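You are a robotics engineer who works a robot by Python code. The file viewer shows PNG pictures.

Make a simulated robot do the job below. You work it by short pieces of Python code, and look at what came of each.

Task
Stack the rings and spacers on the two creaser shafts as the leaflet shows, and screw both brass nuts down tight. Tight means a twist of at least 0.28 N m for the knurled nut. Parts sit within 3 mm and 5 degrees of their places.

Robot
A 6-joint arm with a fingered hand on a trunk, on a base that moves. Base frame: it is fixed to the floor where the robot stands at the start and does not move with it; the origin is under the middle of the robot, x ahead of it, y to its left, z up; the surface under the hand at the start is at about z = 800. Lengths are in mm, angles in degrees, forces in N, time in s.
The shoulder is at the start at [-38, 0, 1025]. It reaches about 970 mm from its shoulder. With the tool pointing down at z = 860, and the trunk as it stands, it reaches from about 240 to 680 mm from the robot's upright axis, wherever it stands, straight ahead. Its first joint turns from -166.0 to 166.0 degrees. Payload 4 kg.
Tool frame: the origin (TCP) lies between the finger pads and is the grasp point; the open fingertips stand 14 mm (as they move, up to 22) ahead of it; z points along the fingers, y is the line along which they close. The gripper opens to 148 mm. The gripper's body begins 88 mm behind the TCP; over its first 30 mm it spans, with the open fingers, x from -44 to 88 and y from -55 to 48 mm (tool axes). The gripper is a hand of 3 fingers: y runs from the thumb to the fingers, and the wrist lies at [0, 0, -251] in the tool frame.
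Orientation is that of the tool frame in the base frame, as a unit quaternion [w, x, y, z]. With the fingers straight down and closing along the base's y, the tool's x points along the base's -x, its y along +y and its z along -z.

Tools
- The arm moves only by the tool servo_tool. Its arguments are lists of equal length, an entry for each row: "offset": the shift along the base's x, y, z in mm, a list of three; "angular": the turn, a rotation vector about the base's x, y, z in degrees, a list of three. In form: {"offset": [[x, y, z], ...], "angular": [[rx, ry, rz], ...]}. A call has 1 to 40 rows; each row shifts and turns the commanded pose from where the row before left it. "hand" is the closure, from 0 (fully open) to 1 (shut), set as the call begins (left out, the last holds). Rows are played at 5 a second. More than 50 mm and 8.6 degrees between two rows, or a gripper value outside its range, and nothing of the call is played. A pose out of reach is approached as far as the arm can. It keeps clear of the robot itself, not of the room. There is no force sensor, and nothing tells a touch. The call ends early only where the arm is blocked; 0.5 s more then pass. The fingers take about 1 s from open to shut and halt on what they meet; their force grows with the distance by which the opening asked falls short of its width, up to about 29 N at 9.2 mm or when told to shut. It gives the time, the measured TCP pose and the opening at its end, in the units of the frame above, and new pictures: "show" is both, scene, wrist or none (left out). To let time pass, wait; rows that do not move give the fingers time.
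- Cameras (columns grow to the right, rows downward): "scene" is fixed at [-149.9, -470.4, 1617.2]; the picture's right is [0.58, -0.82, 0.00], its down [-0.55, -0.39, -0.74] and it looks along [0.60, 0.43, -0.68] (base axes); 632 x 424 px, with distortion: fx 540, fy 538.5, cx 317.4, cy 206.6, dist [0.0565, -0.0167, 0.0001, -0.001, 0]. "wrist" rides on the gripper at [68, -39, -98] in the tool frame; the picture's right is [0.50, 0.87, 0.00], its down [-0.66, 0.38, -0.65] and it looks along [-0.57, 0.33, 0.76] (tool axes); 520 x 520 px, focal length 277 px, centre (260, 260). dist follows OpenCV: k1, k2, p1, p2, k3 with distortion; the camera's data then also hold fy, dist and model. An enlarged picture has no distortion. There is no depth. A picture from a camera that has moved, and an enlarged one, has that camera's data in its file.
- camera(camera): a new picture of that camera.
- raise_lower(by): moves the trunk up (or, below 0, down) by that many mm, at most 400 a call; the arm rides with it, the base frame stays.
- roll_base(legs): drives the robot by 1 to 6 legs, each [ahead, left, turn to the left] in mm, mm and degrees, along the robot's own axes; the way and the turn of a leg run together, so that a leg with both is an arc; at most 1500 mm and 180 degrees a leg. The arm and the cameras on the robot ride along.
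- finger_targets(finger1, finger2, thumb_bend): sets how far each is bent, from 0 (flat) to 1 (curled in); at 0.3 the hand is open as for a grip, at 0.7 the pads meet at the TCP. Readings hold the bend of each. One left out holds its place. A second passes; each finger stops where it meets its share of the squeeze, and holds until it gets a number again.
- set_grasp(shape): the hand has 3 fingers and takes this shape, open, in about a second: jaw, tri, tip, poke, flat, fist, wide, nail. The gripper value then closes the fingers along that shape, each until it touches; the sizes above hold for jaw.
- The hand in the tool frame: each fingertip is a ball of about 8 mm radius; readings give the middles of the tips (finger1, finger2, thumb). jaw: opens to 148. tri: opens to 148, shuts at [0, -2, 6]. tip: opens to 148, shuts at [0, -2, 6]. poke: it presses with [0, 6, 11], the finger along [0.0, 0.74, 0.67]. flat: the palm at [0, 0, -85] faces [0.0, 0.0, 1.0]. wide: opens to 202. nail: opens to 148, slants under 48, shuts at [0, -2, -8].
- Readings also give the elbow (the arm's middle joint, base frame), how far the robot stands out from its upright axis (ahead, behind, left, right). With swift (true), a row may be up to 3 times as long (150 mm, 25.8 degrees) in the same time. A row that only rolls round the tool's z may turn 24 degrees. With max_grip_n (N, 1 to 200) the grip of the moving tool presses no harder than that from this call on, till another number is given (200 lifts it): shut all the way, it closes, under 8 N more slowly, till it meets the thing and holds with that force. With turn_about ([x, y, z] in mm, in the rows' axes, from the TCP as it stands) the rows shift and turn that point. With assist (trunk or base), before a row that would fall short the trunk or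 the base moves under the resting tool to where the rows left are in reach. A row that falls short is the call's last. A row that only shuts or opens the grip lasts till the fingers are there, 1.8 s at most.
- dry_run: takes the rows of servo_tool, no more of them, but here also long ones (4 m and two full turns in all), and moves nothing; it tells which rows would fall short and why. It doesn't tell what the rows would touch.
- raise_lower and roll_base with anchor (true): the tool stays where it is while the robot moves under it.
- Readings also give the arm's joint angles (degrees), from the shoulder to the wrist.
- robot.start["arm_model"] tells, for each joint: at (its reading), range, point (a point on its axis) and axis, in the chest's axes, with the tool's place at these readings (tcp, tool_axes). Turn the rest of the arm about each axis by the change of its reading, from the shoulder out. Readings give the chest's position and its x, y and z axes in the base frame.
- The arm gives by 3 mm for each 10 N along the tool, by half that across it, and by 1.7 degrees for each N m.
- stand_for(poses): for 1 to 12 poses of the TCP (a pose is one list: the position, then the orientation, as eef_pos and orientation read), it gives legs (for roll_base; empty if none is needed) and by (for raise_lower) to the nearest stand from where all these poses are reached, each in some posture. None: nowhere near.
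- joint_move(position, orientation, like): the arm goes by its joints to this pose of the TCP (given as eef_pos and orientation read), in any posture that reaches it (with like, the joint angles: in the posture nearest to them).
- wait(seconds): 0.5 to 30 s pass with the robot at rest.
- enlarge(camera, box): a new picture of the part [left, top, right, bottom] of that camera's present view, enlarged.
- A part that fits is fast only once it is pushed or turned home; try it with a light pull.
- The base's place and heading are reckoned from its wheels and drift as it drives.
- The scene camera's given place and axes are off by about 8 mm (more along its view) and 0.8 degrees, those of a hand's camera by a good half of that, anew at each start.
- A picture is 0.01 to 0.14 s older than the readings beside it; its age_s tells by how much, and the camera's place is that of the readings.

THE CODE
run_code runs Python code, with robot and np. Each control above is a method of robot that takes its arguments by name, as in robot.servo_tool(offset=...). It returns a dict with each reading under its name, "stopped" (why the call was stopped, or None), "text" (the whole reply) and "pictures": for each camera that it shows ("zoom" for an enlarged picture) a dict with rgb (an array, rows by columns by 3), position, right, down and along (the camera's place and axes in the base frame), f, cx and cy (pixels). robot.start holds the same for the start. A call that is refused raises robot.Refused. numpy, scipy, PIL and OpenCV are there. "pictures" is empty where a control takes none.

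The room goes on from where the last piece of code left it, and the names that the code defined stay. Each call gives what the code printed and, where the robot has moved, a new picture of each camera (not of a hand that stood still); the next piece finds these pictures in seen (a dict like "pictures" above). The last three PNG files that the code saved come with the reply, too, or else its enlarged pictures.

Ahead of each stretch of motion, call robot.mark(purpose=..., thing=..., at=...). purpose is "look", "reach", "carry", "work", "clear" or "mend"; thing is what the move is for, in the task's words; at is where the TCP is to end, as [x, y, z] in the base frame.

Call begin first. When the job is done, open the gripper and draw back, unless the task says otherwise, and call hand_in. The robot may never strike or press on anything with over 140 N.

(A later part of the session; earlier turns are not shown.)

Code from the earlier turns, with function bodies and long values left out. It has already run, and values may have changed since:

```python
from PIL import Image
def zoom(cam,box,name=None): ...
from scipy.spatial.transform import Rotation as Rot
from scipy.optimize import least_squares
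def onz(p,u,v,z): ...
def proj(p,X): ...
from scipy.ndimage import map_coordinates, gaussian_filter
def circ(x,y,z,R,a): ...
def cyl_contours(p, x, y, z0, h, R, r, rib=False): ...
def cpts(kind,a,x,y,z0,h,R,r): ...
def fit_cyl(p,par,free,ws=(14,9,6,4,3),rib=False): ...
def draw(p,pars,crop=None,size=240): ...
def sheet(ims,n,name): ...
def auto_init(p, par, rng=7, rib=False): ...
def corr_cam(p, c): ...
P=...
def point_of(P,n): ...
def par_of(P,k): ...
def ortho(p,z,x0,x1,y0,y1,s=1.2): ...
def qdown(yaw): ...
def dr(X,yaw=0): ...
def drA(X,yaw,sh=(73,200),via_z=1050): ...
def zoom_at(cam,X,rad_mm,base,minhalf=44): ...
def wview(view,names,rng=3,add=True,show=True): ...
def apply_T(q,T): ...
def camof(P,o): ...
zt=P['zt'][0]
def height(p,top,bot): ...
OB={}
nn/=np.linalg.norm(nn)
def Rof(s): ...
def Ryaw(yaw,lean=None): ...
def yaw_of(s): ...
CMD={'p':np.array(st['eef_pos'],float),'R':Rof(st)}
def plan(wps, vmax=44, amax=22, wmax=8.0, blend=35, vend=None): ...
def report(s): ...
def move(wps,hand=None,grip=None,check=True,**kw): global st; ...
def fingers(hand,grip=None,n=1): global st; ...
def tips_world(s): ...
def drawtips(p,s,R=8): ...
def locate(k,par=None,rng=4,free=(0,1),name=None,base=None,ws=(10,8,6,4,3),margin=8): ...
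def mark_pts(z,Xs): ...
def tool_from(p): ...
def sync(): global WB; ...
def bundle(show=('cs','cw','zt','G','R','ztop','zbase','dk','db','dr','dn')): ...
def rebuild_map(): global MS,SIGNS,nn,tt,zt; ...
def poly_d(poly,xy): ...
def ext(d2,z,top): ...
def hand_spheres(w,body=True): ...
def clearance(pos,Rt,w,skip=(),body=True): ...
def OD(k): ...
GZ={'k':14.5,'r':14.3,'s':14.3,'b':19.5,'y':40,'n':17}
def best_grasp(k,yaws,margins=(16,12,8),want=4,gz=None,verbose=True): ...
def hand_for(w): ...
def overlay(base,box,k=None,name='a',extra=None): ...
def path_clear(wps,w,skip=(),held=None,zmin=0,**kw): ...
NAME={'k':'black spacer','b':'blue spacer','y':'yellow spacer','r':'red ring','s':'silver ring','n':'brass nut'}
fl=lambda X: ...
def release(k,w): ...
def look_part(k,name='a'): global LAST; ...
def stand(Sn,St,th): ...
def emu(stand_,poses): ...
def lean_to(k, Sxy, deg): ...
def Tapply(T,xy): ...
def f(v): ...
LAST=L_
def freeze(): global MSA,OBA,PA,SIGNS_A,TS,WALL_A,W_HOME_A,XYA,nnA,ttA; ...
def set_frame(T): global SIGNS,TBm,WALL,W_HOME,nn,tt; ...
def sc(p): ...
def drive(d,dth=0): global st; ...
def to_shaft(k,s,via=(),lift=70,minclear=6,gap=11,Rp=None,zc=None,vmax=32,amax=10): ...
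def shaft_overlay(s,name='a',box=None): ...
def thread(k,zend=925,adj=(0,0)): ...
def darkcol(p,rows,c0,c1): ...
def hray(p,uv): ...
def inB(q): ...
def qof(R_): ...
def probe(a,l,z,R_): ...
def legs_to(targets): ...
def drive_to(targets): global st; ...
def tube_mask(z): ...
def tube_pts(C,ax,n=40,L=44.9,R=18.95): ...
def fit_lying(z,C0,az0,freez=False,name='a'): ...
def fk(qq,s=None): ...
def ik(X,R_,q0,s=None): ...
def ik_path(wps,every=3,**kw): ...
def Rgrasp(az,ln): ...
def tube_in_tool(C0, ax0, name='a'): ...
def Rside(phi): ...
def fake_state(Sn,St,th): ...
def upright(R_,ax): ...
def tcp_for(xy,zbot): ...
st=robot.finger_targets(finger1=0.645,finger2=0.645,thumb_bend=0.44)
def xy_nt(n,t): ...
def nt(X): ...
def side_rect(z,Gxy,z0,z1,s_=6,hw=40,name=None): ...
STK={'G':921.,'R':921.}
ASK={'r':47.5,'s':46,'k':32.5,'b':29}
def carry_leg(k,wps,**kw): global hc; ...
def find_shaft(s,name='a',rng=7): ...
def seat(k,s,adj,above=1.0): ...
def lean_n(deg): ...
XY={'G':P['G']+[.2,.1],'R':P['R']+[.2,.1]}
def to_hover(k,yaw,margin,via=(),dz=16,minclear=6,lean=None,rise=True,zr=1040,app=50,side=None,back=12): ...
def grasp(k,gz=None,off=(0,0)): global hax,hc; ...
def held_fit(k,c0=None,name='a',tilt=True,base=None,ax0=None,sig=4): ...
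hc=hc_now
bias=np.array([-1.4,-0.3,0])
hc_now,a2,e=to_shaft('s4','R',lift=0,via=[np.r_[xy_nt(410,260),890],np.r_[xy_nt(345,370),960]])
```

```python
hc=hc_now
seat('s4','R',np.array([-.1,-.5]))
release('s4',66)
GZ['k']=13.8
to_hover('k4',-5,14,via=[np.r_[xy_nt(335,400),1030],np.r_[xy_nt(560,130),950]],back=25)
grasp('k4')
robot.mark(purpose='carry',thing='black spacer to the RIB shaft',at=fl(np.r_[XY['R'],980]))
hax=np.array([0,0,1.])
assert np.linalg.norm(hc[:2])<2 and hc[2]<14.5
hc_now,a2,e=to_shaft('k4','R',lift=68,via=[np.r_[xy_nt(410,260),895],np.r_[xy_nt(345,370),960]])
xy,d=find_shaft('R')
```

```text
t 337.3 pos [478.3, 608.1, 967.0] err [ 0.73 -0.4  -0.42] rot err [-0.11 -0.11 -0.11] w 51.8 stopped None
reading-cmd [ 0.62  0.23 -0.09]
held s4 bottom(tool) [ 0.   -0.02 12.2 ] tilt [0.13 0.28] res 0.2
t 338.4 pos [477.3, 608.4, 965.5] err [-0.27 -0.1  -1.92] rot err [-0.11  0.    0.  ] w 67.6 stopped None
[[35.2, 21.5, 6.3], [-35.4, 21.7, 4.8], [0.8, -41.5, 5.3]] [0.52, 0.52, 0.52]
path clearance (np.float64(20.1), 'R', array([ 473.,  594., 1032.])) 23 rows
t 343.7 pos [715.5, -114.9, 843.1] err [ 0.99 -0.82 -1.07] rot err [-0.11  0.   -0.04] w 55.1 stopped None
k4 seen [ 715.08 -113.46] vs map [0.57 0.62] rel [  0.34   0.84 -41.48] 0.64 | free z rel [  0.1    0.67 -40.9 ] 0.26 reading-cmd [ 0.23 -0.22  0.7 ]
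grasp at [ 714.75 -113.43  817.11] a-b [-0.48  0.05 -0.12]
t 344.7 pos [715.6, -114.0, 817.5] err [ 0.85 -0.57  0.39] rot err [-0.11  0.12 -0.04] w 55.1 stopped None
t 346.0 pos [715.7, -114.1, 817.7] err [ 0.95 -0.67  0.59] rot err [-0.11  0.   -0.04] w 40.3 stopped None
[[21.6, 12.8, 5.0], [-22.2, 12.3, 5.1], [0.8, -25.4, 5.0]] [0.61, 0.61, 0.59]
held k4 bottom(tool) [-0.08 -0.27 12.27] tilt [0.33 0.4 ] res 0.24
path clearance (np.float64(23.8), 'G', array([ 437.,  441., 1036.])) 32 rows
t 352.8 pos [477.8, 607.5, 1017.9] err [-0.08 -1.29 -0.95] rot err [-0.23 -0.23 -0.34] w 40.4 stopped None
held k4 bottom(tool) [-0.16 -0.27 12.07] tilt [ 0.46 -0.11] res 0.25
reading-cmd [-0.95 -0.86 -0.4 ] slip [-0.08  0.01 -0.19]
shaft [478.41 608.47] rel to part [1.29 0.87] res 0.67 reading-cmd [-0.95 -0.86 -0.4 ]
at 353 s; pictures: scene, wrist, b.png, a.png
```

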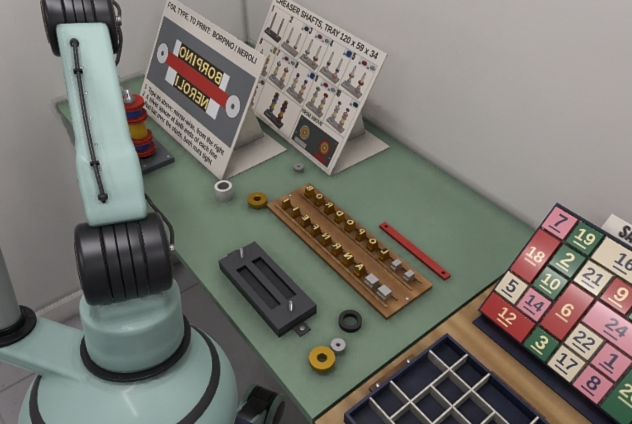

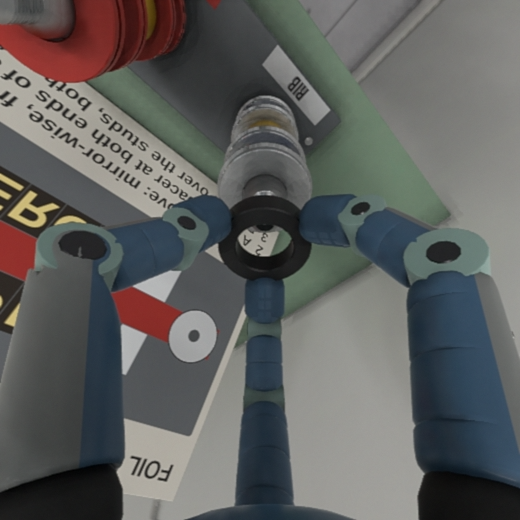

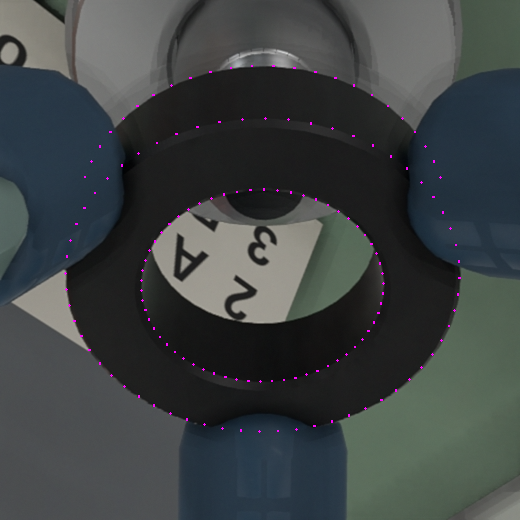

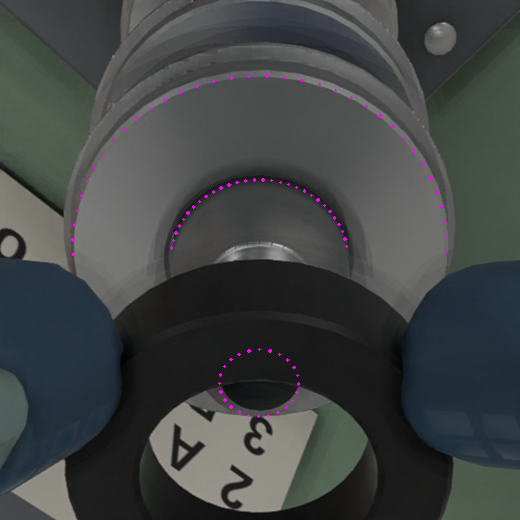

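```python
hc=hc_now
seat('k4','R',np.array([.7,.5]),above=1.6)
release('k4',54)
sync();zk=zoom('wrist',[195,170,335,310],'c')
g=best_grasp('k3',range(-12,13,4),margins=(12,),gz=13.5)
to_hover('k3',g[4],12,via=[np.r_[xy_nt(350,330),1010],np.r_[xy_nt(410,60),940]],back=15)
```

```text
t 354.2 pos [478.9, 608.3, 979.7] err [ 0.32 -0.99  0.43] rot err [-0.11 -0.23 -0.34] w 40.4 stopped None
reading-cmd [-1.51  0.31  1.58]
held k4 bottom(tool) [ 0.1  -0.36 11.92] tilt [0.47 0.06] res 0.19
t 355.5 pos [478.9, 609.2, 978.6] err [ 0.32 -0.09 -0.67] rot err [-0.11 -0.34 -0.34] w 53.2 stopped None
[[30.1, 18.3, 5.8], [-31.1, 17.1, 6.0], [-0.3, -35.2, 5.8]] [0.55, 0.55, 0.56]
k3 score 7.5 clear 10.1 tray margin 12 yaw -12 dn 0
k3 score 7.5 clear 11.6 tray margin 12 yaw -8 dn 0
k3 score 7.5 clear 13.2 tray margin 12 yaw -4 dn 0
path clearance (np.float64(26.1), 'tray', array([ 368., -179.,  844.])) 22 rows
t 360.6 pos [368.8, -177.8, 844.8] err [0.72 0.94 0.63] rot err [0.01 0.11 0.07] w 53.9 stopped None
k3 seen [ 371.46 -178.39] vs map [3.38 0.35] rel [  3.83   1.3  -41.13] 0.38 | free z rel [  3.68   1.24 -40.84] 0.3 reading-cmd [-0.45 -0.95  0.34]
at 361 s; pictures: scene, wrist, b.png, c.png, a.png
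```

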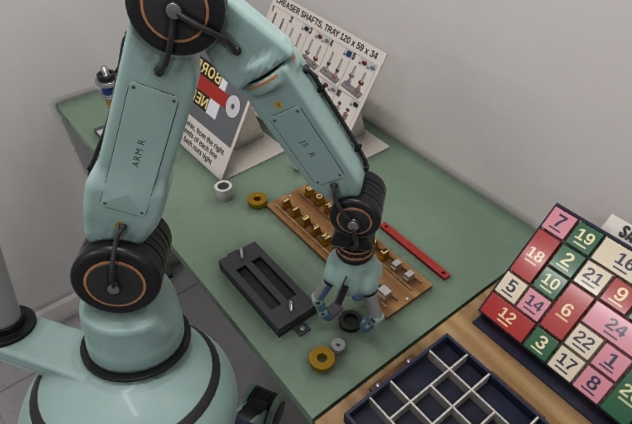

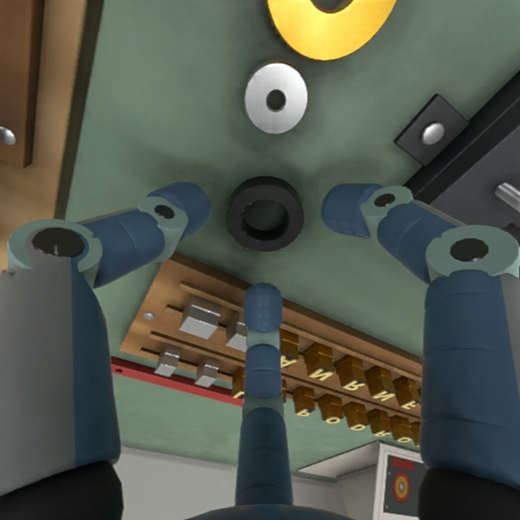

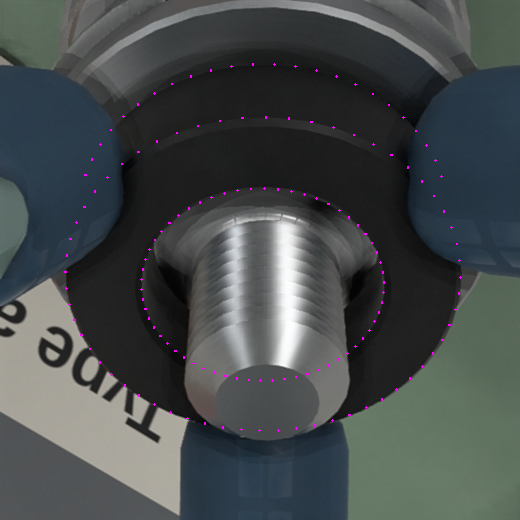

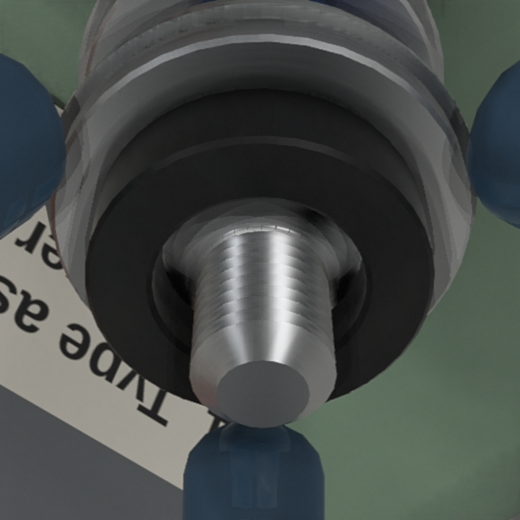

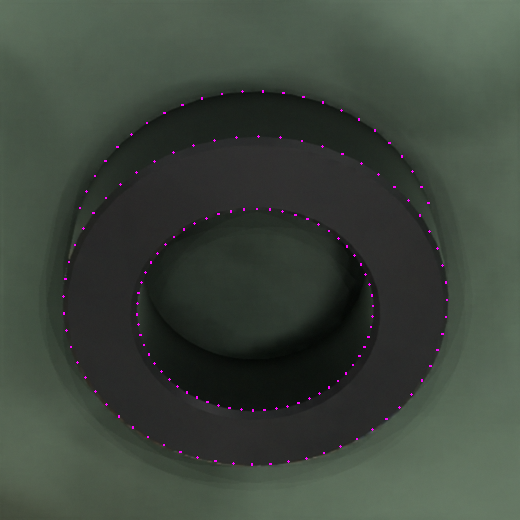

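```python
q=corr_cam(WB,P['cw']);m2=onz(q,276,99.5,zt+9)[:2];print('m2',m2-MS['m2']);dk=LAST['xy']-P['k3'];P['n2']=P['n2']+dk;MS['m2']=m2
grasp('k3')
robot.mark(purpose='carry',thing='black spacer to the GROOVE shaft',at=fl(np.r_[XY['G'],980]))
hax=np.array([0,0,1.])
assert np.linalg.norm(hc[:2])<2 and hc[2]<14.5
hc_now,a2,e=to_shaft('k3','G',lift=70,via=[np.r_[xy_nt(410,150),905],np.r_[xy_nt(350,350),965]])
xy,d=find_shaft('G')
```

```text
m2 [ 1.48 -1.06]
grasp at [ 371.67 -177.77  817.15] a-b [ 0.31  0.89 -0.06]
t 361.6 pos [372.7, -177.6, 815.3] err [ 1.03  0.17 -1.85] rot err [ 0.01  0.11 -0.06] w 53.9 stopped None
t 362.7 pos [372.6, -177.6, 815.6] err [ 0.93  0.17 -1.55] rot err [-0.11  0.01  0.07] w 39.5 stopped None
[[21.0, 13.4, 5.2], [-21.4, 12.8, 4.8], [-0.8, -24.0, 4.9]] [0.61, 0.61, 0.6]
held k3 bottom(tool) [-0.1  -0.09 12.52] tilt [ 0.77 -0.08] res 0.28
path clearance (np.float64(24.5), 'G', array([ 438.,  441., 1036.])) 27 rows
t 368.5 pos [449.6, 487.3, 1019.8] err [-0.23 -0.31  0.7 ] rot err [-0.    0.11  0.11] w 39.5 stopped None
held k3 bottom(tool) [-0.23 -0.   12.58] tilt [ 0.44 -0.17] res 0.22
reading-cmd [-0.64 -0.41  0.79] slip [-0.13  0.09  0.06]
shaft [449.24 487.88] rel to part [-0.13  0.68] res 1.04 reading-cmd [-0.64 -0.41  0.79]
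at 369 s; pictures: scene, wrist, b.png, a.png
```

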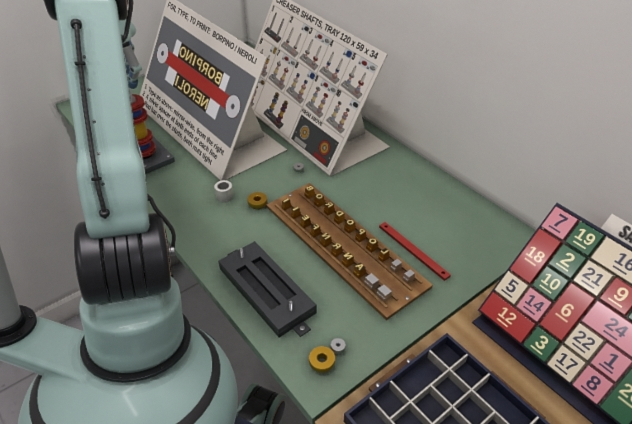

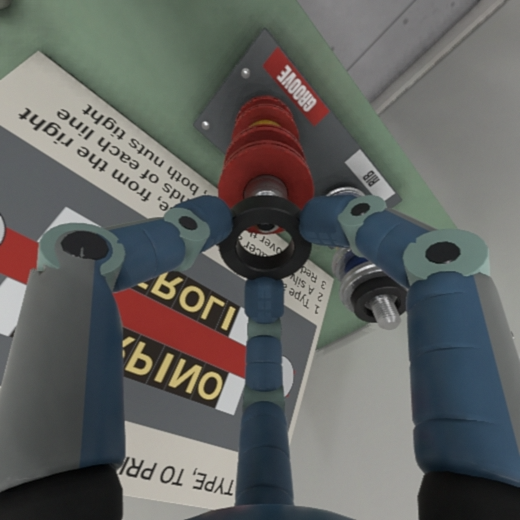

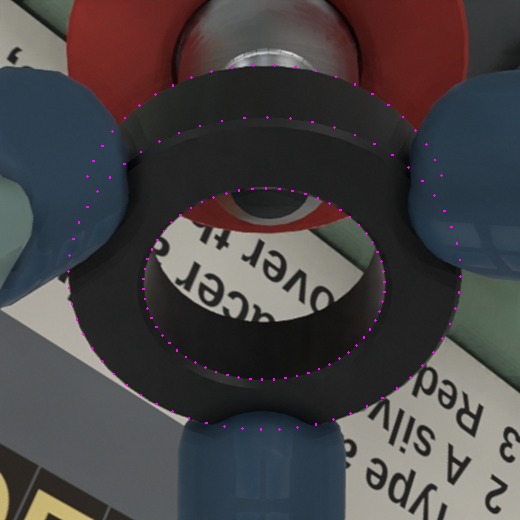

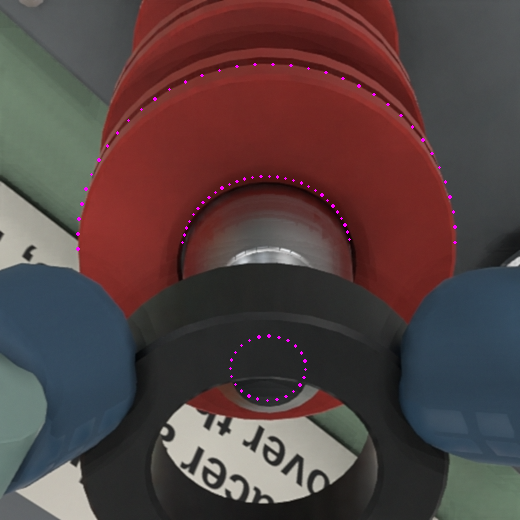

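```python
import inspect
hc=hc_now
robot.mark(purpose='carry',thing='black spacer to the groove shaft',at=fl(np.r_[XY['G'],979.8]))
seat('k3','G',np.array([.3,.8]),above=1.6)
release('k3',54)
sync();print(STK,st['joint_angles'] if 'joint_angles' in st else st.keys())
zoom('scene',[70,60,190,180],'a')
```

```text
t 369.9 pos [450.0, 487.9, 978.7] err [-0.13 -0.51 -1.08] rot err [-0.    0.11  0.11] w 39.5 stopped None
reading-cmd [-0.38 -0.32 -0.72]
held k3 bottom(tool) [-0.21  0.03 12.56] tilt [ 0.43 -0.1 ] res 0.25
t 371.0 pos [450.1, 487.9, 978.9] err [-0.03 -0.51 -0.88] rot err [-0.    0.11  0.11] w 53.9 stopped None
[[29.2, 17.0, 4.9], [-30.4, 17.0, 6.6], [0.1, -34.9, 6.5]] [0.55, 0.55, 0.55]
{'G': 977.0, 'R': 977.0} dict_keys(['stopped', 'text', 't', 'eef_pos', 'orientation', 'gripper_width', 'shape', 'bend', 'fingertips', 'joint angles', 'elbow', "joints allow a turn about the tool's z of", 'trunk travel left (down, up)', 'robot x, y, heading', 'stands out', 'chest position', 'chest axes', 'pictures'])
at 371 s; pictures: scene, wrist, b.png, a.png
```

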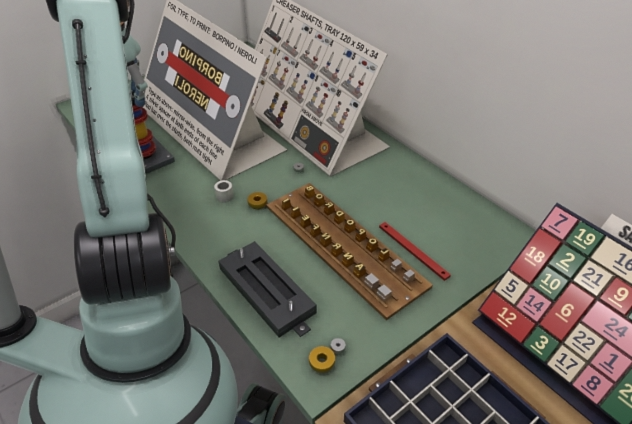

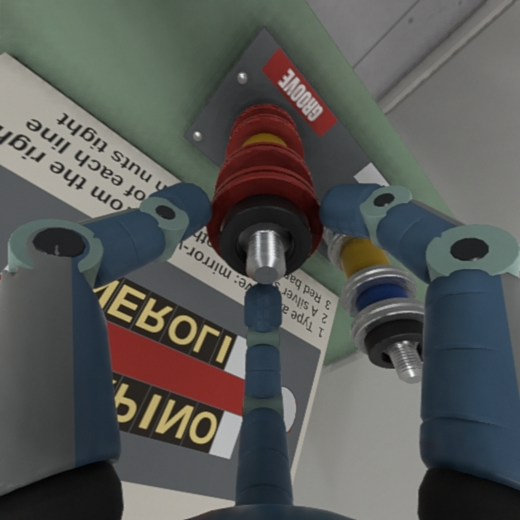

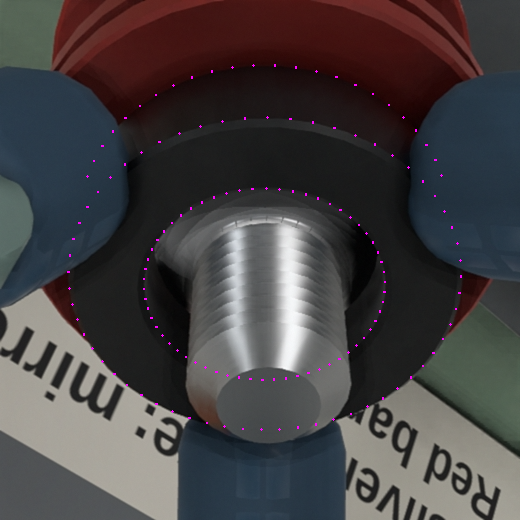

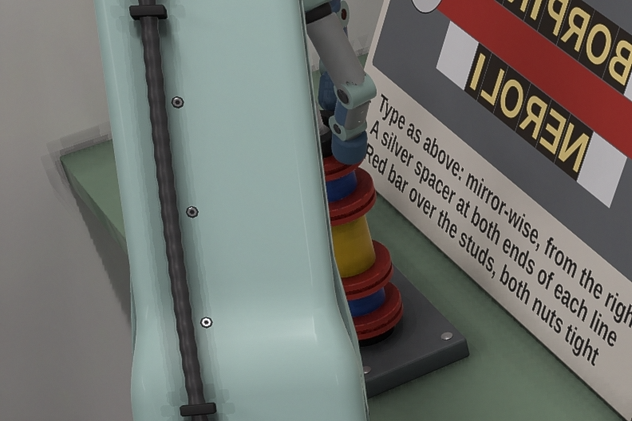

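```python
print(st['text'])
a=zoom('scene',[235,180,285,220],'a');b=zoom('scene',[295,335,355,380],'b');c=zoom('scene',[250,85,350,175],'c')
```

```text
t: 371.0
eef_pos: [450.1, 487.9, 978.9]
orientation: [-0.001, -0.001, 1.0, 0.0]
gripper_width: 53.9
shape: jaw
bend: [0.55, 0.55, 0.55]
fingertips: [[29.2, 17.0, 4.9], [-30.4, 17.0, 6.6], [0.1, -34.9, 6.5]]
joint angles: [-37.4, 18.8, 0.0, 87.1, -7.1, 65.7, -31.4]
elbow: [273.1, 207.7, 1335.0]
joints allow a turn about the tool's z of: [200.0, -140.0]
trunk travel left (down, up): [-175.0, 142.0]
robot x, y, heading: [167.4, 71.8, 19.0]
stands out: [477.0, 313.0, 364.0, 260.0]
chest position: [100.3, 48.5, 1030.7]
chest axes: [[0.9299, 0.3165, -0.1875], [-0.3222, 0.9467, 0.0], [0.1775, 0.0604, 0.9823]]
at 371 s; pictures: a.png, b.png, c.png
```

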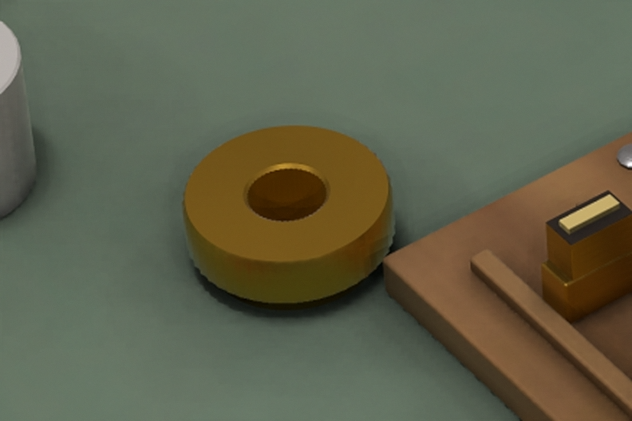

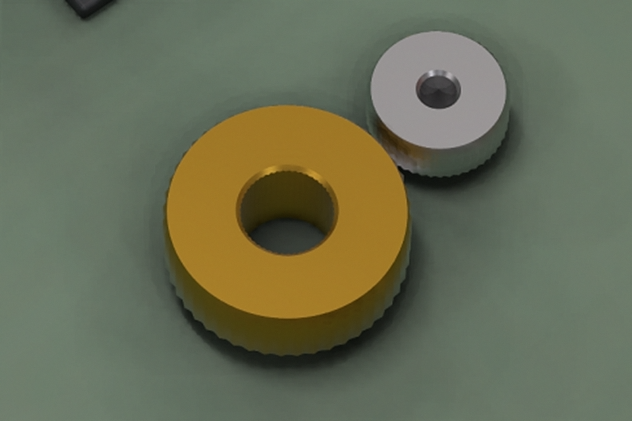

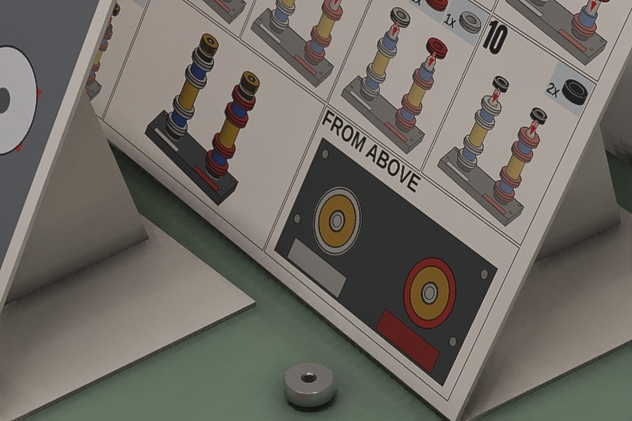

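```python
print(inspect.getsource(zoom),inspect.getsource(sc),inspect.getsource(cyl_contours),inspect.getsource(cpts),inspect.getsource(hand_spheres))
res={}
for k,pic,pts_ in (('n2',b,dict(to=[(167,211),(409,211),(288,105),(288,318),(203,135),(374,136)],bo=[(288,356),(225,339),(350,339)])),('n1',a,dict(to=[(184,196),(391,192),(289,126),(286,262)],bo=[(288,303),(330,295),(240,296)]))):
    q=sc(pic)
    def f(v):
        x,y,h,R=v;r=[]
        for kind,zz in (('to',zt+h),('bo',zt+0.8)):
            C=proj(q,circ(x,y,zz,R-(0.7 if kind=='to' else 0),np.linspace(0,2*np.pi,3000)))
            for p_ in pts_[kind]: r.append(np.linalg.norm(C-p_,axis=1).min())
        return r
    s=least_squares(f,[*P[k],14,21.5],diff_step=1e-3);print(k,s.x,np.round(s.fun,1),nt(s.x[:2]));res[k]=s.x
print(OB)
```

```text
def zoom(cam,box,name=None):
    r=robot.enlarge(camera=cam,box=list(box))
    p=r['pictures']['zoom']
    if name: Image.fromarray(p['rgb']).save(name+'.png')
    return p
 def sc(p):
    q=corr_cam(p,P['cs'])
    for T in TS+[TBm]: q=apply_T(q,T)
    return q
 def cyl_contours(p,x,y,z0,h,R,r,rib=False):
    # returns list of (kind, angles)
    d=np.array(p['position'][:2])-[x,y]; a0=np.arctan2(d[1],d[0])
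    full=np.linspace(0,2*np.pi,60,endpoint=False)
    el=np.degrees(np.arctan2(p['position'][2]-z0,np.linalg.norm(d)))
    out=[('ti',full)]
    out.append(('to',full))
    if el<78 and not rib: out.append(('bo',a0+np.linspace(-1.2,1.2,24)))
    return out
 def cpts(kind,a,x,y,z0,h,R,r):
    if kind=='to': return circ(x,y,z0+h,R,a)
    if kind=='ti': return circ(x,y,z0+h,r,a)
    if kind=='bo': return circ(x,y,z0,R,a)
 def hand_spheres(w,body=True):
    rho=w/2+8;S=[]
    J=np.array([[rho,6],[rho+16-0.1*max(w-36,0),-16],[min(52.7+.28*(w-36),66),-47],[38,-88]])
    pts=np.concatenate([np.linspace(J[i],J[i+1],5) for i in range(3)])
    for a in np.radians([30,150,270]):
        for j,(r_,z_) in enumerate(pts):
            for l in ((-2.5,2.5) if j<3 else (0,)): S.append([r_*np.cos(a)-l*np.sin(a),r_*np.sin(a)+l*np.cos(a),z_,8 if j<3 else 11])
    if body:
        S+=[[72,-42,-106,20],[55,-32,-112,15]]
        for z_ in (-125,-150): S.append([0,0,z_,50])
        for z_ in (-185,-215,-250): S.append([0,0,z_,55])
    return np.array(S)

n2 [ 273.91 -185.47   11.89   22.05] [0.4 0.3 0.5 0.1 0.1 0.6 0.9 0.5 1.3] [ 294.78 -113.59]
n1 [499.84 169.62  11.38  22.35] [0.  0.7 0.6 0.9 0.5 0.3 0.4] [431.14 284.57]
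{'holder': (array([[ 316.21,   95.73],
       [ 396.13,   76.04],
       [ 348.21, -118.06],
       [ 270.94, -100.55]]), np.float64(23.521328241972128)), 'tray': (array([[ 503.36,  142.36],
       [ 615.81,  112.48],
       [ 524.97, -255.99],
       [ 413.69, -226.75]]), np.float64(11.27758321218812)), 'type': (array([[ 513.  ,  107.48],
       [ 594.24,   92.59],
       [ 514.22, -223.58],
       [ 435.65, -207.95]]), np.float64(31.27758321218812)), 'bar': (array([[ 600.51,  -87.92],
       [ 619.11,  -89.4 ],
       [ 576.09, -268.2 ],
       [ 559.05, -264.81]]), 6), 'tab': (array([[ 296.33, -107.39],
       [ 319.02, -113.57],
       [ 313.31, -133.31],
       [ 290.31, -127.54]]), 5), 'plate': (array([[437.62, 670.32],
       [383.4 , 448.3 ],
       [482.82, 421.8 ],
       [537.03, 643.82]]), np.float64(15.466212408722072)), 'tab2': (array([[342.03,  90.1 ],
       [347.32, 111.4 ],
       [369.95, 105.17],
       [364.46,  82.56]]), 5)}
at 371 s; pictures: none, as the robot has not moved
```

```python
P['dn']=np.array([12.2,21.3,9.0]);P['n1']=np.array([499.4,168.8]);P['n2']=np.array([273.9,-185.5]);GZ['n']=13.8;ASK['n']=35
print(OD('n1'),P['w'],MS)
for yaw in range(-80,101,6):
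    print(yaw,[ (round(c[0],1),c[1]) for c in [clearance(np.r_[P['n1'],zt+13.8],Ryaw(yaw),44+m,skip=('n1',)) for m in (0,10,14)]])
print(NAME)
```

```text
42.6 [469.56 241.97] {'m1': array([647.14, 173.31]), 'm2': array([ 315.93, -192.69])}
-80 [(np.float64(-4.3), 'tray'), (np.float64(-6.0), 'tray'), (np.float64(-6.8), 'tray')]
-74 [(np.float64(-1.8), 'tray'), (np.float64(-3.9), 'tray'), (np.float64(-4.7), 'tray')]
-68 [(np.float64(1.2), 'tray'), (np.float64(-0.6), 'tray'), (np.float64(-1.3), 'tray')]
-62 [(np.float64(4.4), 'tray'), (np.float64(3.0), 'tray'), (np.float64(2.4), 'tray')]
-56 [(np.float64(7.7), 'tray'), (np.float64(5.4), 'w'), (np.float64(4.4), 'w')]
-50 [(np.float64(5.1), 'w'), (np.float64(2.2), 'w'), (np.float64(1.1), 'w')]
-44 [(np.float64(3.4), 'w'), (np.float64(0.2), 'w'), (np.float64(-1.0), 'w')]
-38 [(np.float64(2.7), 'w'), (np.float64(-0.5), 'w'), (np.float64(-1.7), 'w')]
-32 [(np.float64(3.3), 'w'), (np.float64(0.1), 'w'), (np.float64(-1.0), 'w')]
-26 [(np.float64(5.0), 'w'), (np.float64(2.1), 'w'), (np.float64(1.0), 'w')]
-20 [(np.float64(2.9), 'tray'), (np.float64(3.5), 'tray'), (np.float64(3.7), 'tray')]
-14 [(np.float64(-0.2), 'tray'), (np.float64(-0.2), 'tray'), (np.float64(-0.2), 'tray')]
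-8 [(np.float64(-3.4), 'tray'), (np.float64(-3.8), 'tray'), (np.float64(-4.0), 'tray')]
-2 [(np.float64(-6.4), 'tray'), (np.float64(-7.4), 'tray'), (np.float64(-7.8), 'tray')]
4 [(np.float64(-9.4), 'tray'), (np.float64(-10.9), 'tray'), (np.float64(-11.5), 'tray')]
10 [(np.float64(-9.6), 'tray'), (np.float64(-11.5), 'tray'), (np.float64(-11.5), 'tray')]
16 [(np.float64(-10.5), 'tray'), (np.float64(-11.5), 'tray'), (np.float64(-11.5), 'tray')]
22 [(np.float64(-9.0), 'tray'), (np.float64(-11.5), 'tray'), (np.float64(-11.5), 'tray')]
28 [(np.float64(-7.1), 'tray'), (np.float64(-10.8), 'tray'), (np.float64(-11.5), 'tray')]
34 [(np.float64(-5.9), 'tray'), (np.float64(-8.4), 'tray'), (np.float64(-9.7), 'tray')]
40 [(np.float64(-4.3), 'tray'), (np.float64(-6.0), 'tray'), (np.float64(-6.8), 'tray')]
46 [(np.float64(-1.8), 'tray'), (np.float64(-3.9), 'tray'), (np.float64(-4.7), 'tray')]
52 [(np.float64(1.2), 'tray'), (np.float64(-0.6), 'tray'), (np.float64(-1.3), 'tray')]
58 [(np.float64(4.4), 'tray'), (np.float64(3.0), 'tray'), (np.float64(2.4), 'tray')]
64 [(np.float64(7.7), 'tray'), (np.float64(5.4), 'w'), (np.float64(4.4), 'w')]
70 [(np.float64(5.1), 'w'), (np.float64(2.2), 'w'), (np.float64(1.1), 'w')]
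76 [(np.float64(3.4), 'w'), (np.float64(0.2), 'w'), (np.float64(-1.0), 'w')]
82 [(np.float64(2.7), 'w'), (np.float64(-0.5), 'w'), (np.float64(-1.7), 'w')]
88 [(np.float64(3.3), 'w'), (np.float64(0.1), 'w'), (np.float64(-1.0), 'w')]
94 [(np.float64(5.0), 'w'), (np.float64(2.1), 'w'), (np.float64(1.0), 'w')]
100 [(np.float64(2.9), 'tray'), (np.float64(3.5), 'tray'), (np.float64(3.7), 'tray')]
{'k': 'black spacer', 'b': 'blue spacer', 'y': 'yellow spacer', 'r': 'red ring', 's': 'silver ring', 'n': 'brass nut', 'w': 'white spare spacer'}
at 371 s; pictures: none, as the robot has not moved
```

```python
L=to_hover('n1',62,11.4,via=[np.r_[xy_nt(335,400),985]],dz=14,zr=1035)
print(st['joint angles'])
```

```text
path clearance (np.float64(8.5), 'G', array([ 444.,  425., 1018.])) 12 rows
t 374.0 pos [497.8, 167.2, 842.5] err [-1.6  -1.6  -1.09] rot err [ 0.06 -0.1   0.1 ] w 53.5 stopped None
n1 seen [499.32 169.24] vs map [-0.08  0.44] rel [  0.58   1.29 -40.57] 1.57 | free z rel [  0.95   0.28 -38.3 ] 0.84 reading-cmd [-0.66 -0.85  0.37]
[2.4, 9.4, 0.0, 126.6, 0.8, 33.1, -136.2]
at 374 s; pictures: scene, wrist, a.png
```

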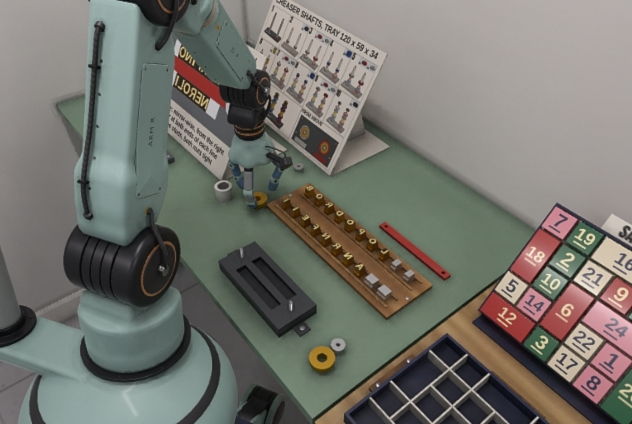

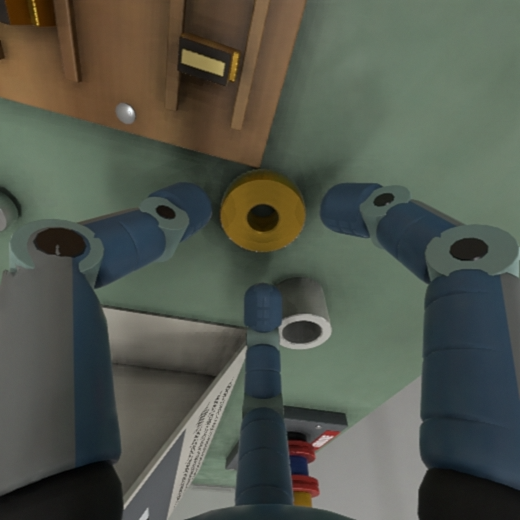

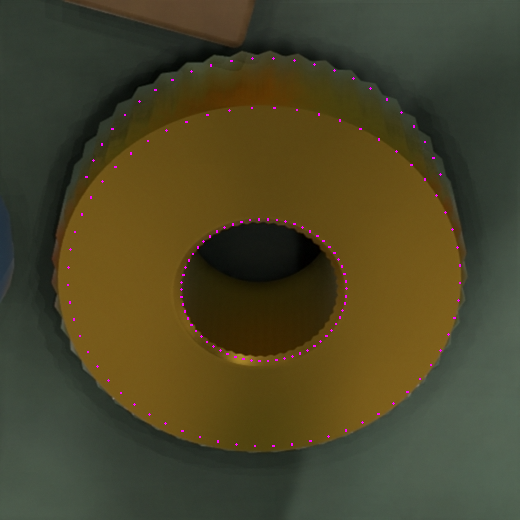

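```python
q=corr_cam(LAST['p'],P['cw']);A3=np.linspace(0,2*np.pi,4000)
pts_=dict(to=[(58,277),(463,277),(260,105),(260,452),(130,412),(390,412)],ch=[(174,291),(347,291),(260,367)],bi=[(183,289),(338,289),(260,356)],bb=[(260,281)],bo=[(260,53)])
def f(v):
    x,y,h,R,rc,rb=v;r=[]
    for kind,zz,rr in (('to',zt+h,R),('ch',zt+h,rc),('bi',zt+h-(rc-rb),rb),('bb',zt+(rc-rb),rb),('bo',zt+.5,R+.6)):
        C=proj(q,circ(x,y,zz,rr,A3))
        for p_ in pts_[kind]: r.append(np.linalg.norm(C-p_,axis=1).min())
    return r
s=least_squares(f,[499,169,12.5,21.7,9.2,8.3],diff_step=[1e-4,1e-4,1e-2,1e-2,1e-2,1e-2]);print(s.x,np.round(s.fun,1))
def f2(v):
    x,y,h,R,rc,rb,z0=v;r=[]
    for kind,zz,rr in (('to',z0+h,R),('ch',z0+h,rc),('bi',z0+h-(rc-rb),rb),('bb',z0+(rc-rb),rb),('bo',z0+.5,R+.6)):
        C=proj(q,circ(x,y,zz,rr,A3))
        for p_ in pts_[kind]: r.append(np.linalg.norm(C-p_,axis=1).min())
    return r+[(z0-zt)*.3]
s2=least_squares(f2,np.r_[s.x,zt],diff_step=[1e-4,1e-4,1e-2,1e-2,1e-2,1e-2,1e-4]);print(s2.x,np.round(s2.fun,1),LAST['t'],CMD['p'])
```

```text
[499.76 167.8   15.35  21.18   9.     8.16] [ 3.   2.6  3.6  0.3  1.1  0.7  2.   2.1  0.5  1.2  1.4  0.2  9.3 10.8]
[499.76 167.8   15.35  21.18   9.     8.16 803.39] [ 3.   2.6  3.6  0.3  1.1  0.7  2.   2.1  0.5  1.2  1.4  0.2  9.3 10.8  0. ] [498.74 167.95 843.96] [499.4  168.8  843.59]
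at 374 s; pictures: none, as the robot has not moved
```

```python
def f2(v,sig=.05):
    x,y,h,R,rc,rb,z0=v;r=[]
    for kind,zz,rr in (('to',z0+h,R),('ch',z0+h,rc),('bi',z0+h-(rc-rb),rb),('bb',z0+(rc-rb),rb),('bo',z0+.5,R+.5)):
        for p_ in pts_[kind]: r.append(np.linalg.norm(np.ravel(onz(q,p_,zz))[:2]-[x,y])-rr)
    return r+[(z0-zt)*sig]
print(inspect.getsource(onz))
for sig in (1,.05):
    s2=least_squares(f2,[499,169,12.5,21.7,9.2,8.3,zt],kwargs=dict(sig=sig));print(s2.x,np.round(s2.fun,2))
```

```text
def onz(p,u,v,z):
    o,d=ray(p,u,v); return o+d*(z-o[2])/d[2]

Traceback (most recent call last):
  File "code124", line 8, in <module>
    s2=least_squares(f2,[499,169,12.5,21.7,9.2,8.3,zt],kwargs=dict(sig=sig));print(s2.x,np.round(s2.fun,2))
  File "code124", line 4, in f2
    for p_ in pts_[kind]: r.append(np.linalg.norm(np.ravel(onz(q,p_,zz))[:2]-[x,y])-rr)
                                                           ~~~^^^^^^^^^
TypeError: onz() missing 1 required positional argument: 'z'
at 374 s; pictures: none, as the robot has not moved
```

```python
def f2(v,sig=.05):
    x,y,h,R,rc,rb,z0=v;r=[]
    for kind,zz,rr in (('to',z0+h,R),('ch',z0+h,rc),('bi',z0+h-(rc-rb),rb),('bb',z0+(rc-rb),rb),('bo',z0+.5,R+.5)):
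        for p_ in pts_[kind]: r.append(np.linalg.norm(onz(q,*p_,zz)[:2]-[x,y])-rr)
    return r+[(z0-zt)*sig]
for sig in (1,.05):
    s2=least_squares(f2,[499,169,12.5,21.7,9.2,8.3,zt],kwargs=dict(sig=sig));print(s2.x,np.round(s2.fun,2))
```

```text
[499.78 167.41  16.04  21.03   8.93   8.09 803.41] [ 0.35  0.32  0.45 -0.06  0.14  0.09  0.22  0.25  0.03  0.15  0.18 -0.01 -0.83 -1.28  0.02]
[499.97 163.47  15.19  19.93   8.46   7.66 810.55] [ 0.33  0.3   0.43 -0.06  0.13  0.09  0.21  0.24  0.03  0.14  0.17 -0.01 -0.79 -1.23  0.36]
at 374 s; pictures: none, as the robot has not moved
```

```python
P['dn']=np.array([16.0,21.3,9.1]);GZ['n']=16;ASK['n']=35
p1,obs,e=fit_cyl(q,np.r_[499.8,167.6,zt,P['dn']],[0,1],ws=(6,4,3),rib=True)
p2,_,e2=fit_cyl(q,p1,[0,1,2],ws=(4,3),rib=True);print(p1,e,p2,e2)
draw(q,[p1]).save('a.png')
LAST.update(xy=p1[:2],rel=p2[:3]-LAST['t'],e=e2)
print([clearance(np.r_[p1[:2],zt+16],Ryaw(62),w_,skip=('n1',)) for w_ in (44,54)])
grasp('n1')
```

```text
[499.97 167.21 803.39  16.    21.3    9.1 ] 0.4350583253607745 [499.95 167.4  803.03  16.    21.3    9.1 ] 0.12530758420355925
[(np.float64(5.708057685045867), 'tray'), (np.float64(4.686511339437676), 'tray')]
grasp at [500.42 167.94 818.88] a-b [ 0.65  1.04 -0.73]
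t 375.1 pos [500.3, 165.4, 819.1] err [-0.12 -2.54  0.22] rot err [ 0.06 -0.1   0.1 ] w 53.5 stopped None
t 376.4 pos [500.4, 165.5, 818.8] err [-0.02 -2.44 -0.08] rot err [-0.04 -0.16  0.1 ] w 40.2 stopped None
[[23.2, 12.5, 4.2], [-23.1, 14.1, 4.2], [-0.1, -26.0, 5.3]] [0.6, 0.6, 0.59]
held n1 bottom(tool) [-0.22  0.09 14.57] tilt [ 0.24 -0.67] res 0.18
at 376 s; pictures: scene, wrist, a.png, b.png
```

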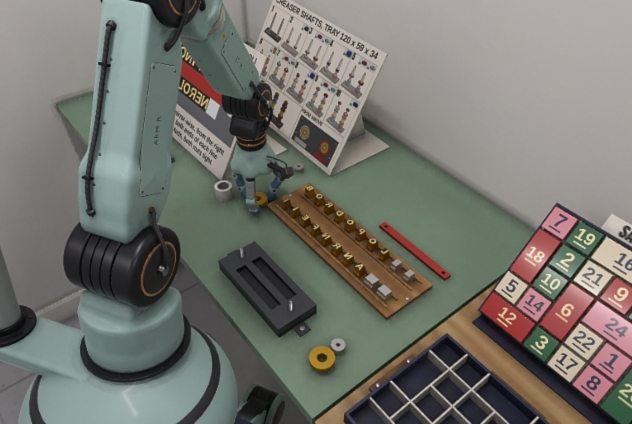

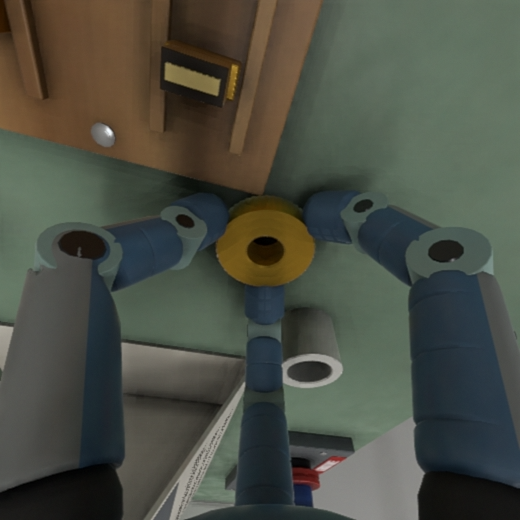

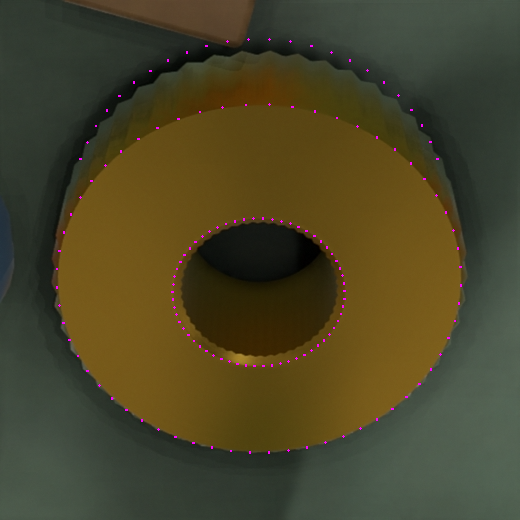

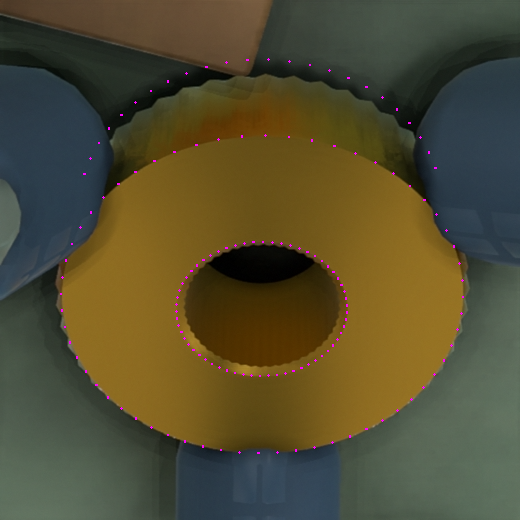

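```python
hc_now,ax,e=to_shaft('n1','G',lift=70,via=[np.r_[xy_nt(335,380),965]],Rp=Ryaw(134),gap=9)
print(st['joint angles'],st["joints allow a turn about the tool's z of"])
xy,d=find_shaft('G')
```

```text
path clearance (np.float64(24.8), 'G', array([ 437.,  439., 1037.])) 18 rows
t 380.5 pos [450.1, 488.3, 1019.2] err [-0.47 -0.01  0.05] rot err [ 0.11 -0.04 -0.16] w 40.2 stopped None
held n1 bottom(tool) [-0.33 -0.06 14.66] tilt [-0.1   0.19] res 0.36
reading-cmd [ 1.8  -0.71 -1.67] slip [-0.1  -0.15  0.09]
[-37.9, 17.2, 0.0, 83.0, -7.0, 71.4, -165.5] [330.0, 0.0]
shaft [452.12 487.97] rel to part [-0.11  0.08] res 0.36 reading-cmd [ 1.8  -0.71 -1.67]
at 380 s; pictures: scene, wrist, b.png, a.png
```

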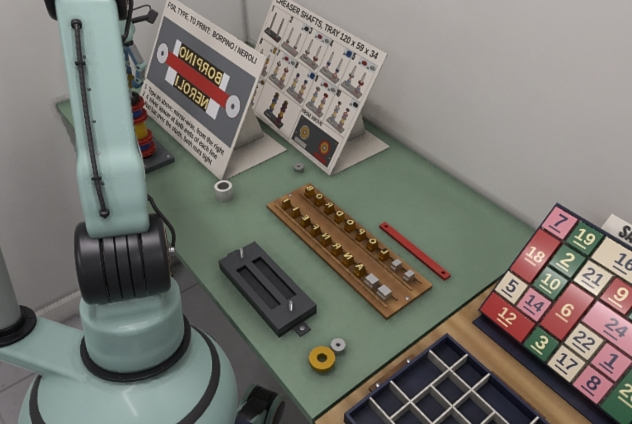

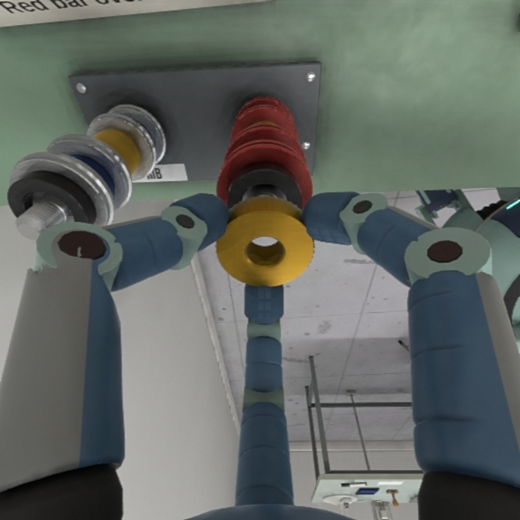

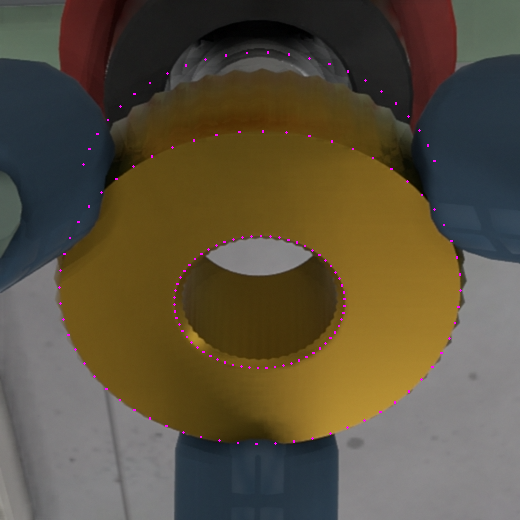

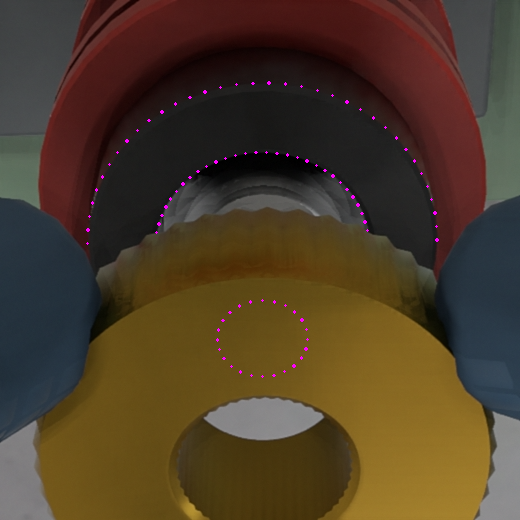

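```python
hc=hc_now
def ring_prof(s,c,base,name=None):
    # colour profile down the top ring's outer cylinder, z measured from the nut's bottom
    t,Rt=tool_from(base);X=t+Rt.apply(c);R=28.4 if s=='G' else 26.8
    d=base['position'][:2]-X[:2];a0=np.arctan2(d[1],d[0])
    z=zoom_at('wrist',np.r_[X[:2]+d/np.linalg.norm(d)*18,962],30,base);q=corr_cam(z,P['cw']);d=q['position'][:2]-X[:2];a0=np.arctan2(d[1],d[0])
    zs=np.arange(0,-70,-.1);A=a0+np.linspace(-.5,.5,80)
    pts=np.concatenate([circ(X[0],X[1],X[2]+zz,R,A) for zz in zs]);uv=proj(q,pts)
    im=np.stack([map_coordinates(q['rgb'][...,c_].astype(float),uv[:,::-1].T,order=1) for c_ in range(3)],1).reshape(len(zs),len(A),3)
    if name: Image.fromarray(im.astype(np.uint8)).resize((320,700)).save(name+'.png')
    return zs,im,X
zs,im0,X0=ring_prof('G',hc,WB,'c');print(X0)
robot.mark(purpose='carry',thing='brass nut onto the groove shaft',at=fl(np.r_[CMD['p'][:2],1005.5]))
move([(np.r_[CMD['p'][:2]+[-.1,.1],1005.5],CMD['R'])],vmax=8,amax=3)
t,Rt=sync();print(t-CMD['p']);c2,a2,e=held_fit('n1',hc,base=WB,name='b')
zs,im1,X1=ring_prof('G',c2,WB,'a');print(X1)
Image.fromarray(np.hstack([im0,im1]).astype(np.uint8)).resize((640,700)).save('a.png')
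```

```text
[ 452.23  487.88 1002.82]
t 381.7 pos [449.2, 488.1, 1005.0] err [-1.27 -0.31 -0.5 ] rot err [ 0.11 -0.04 -0.16] w 40.2 stopped None
[ 0.15 -0.07  0.19]
held n1 bottom(tool) [-0.39 -0.02 14.72] tilt [-0.07  0.12] res 0.32
[450.39 488.62 990.98]
at 382 s; pictures: scene, wrist, c.png, b.png, a.png
```

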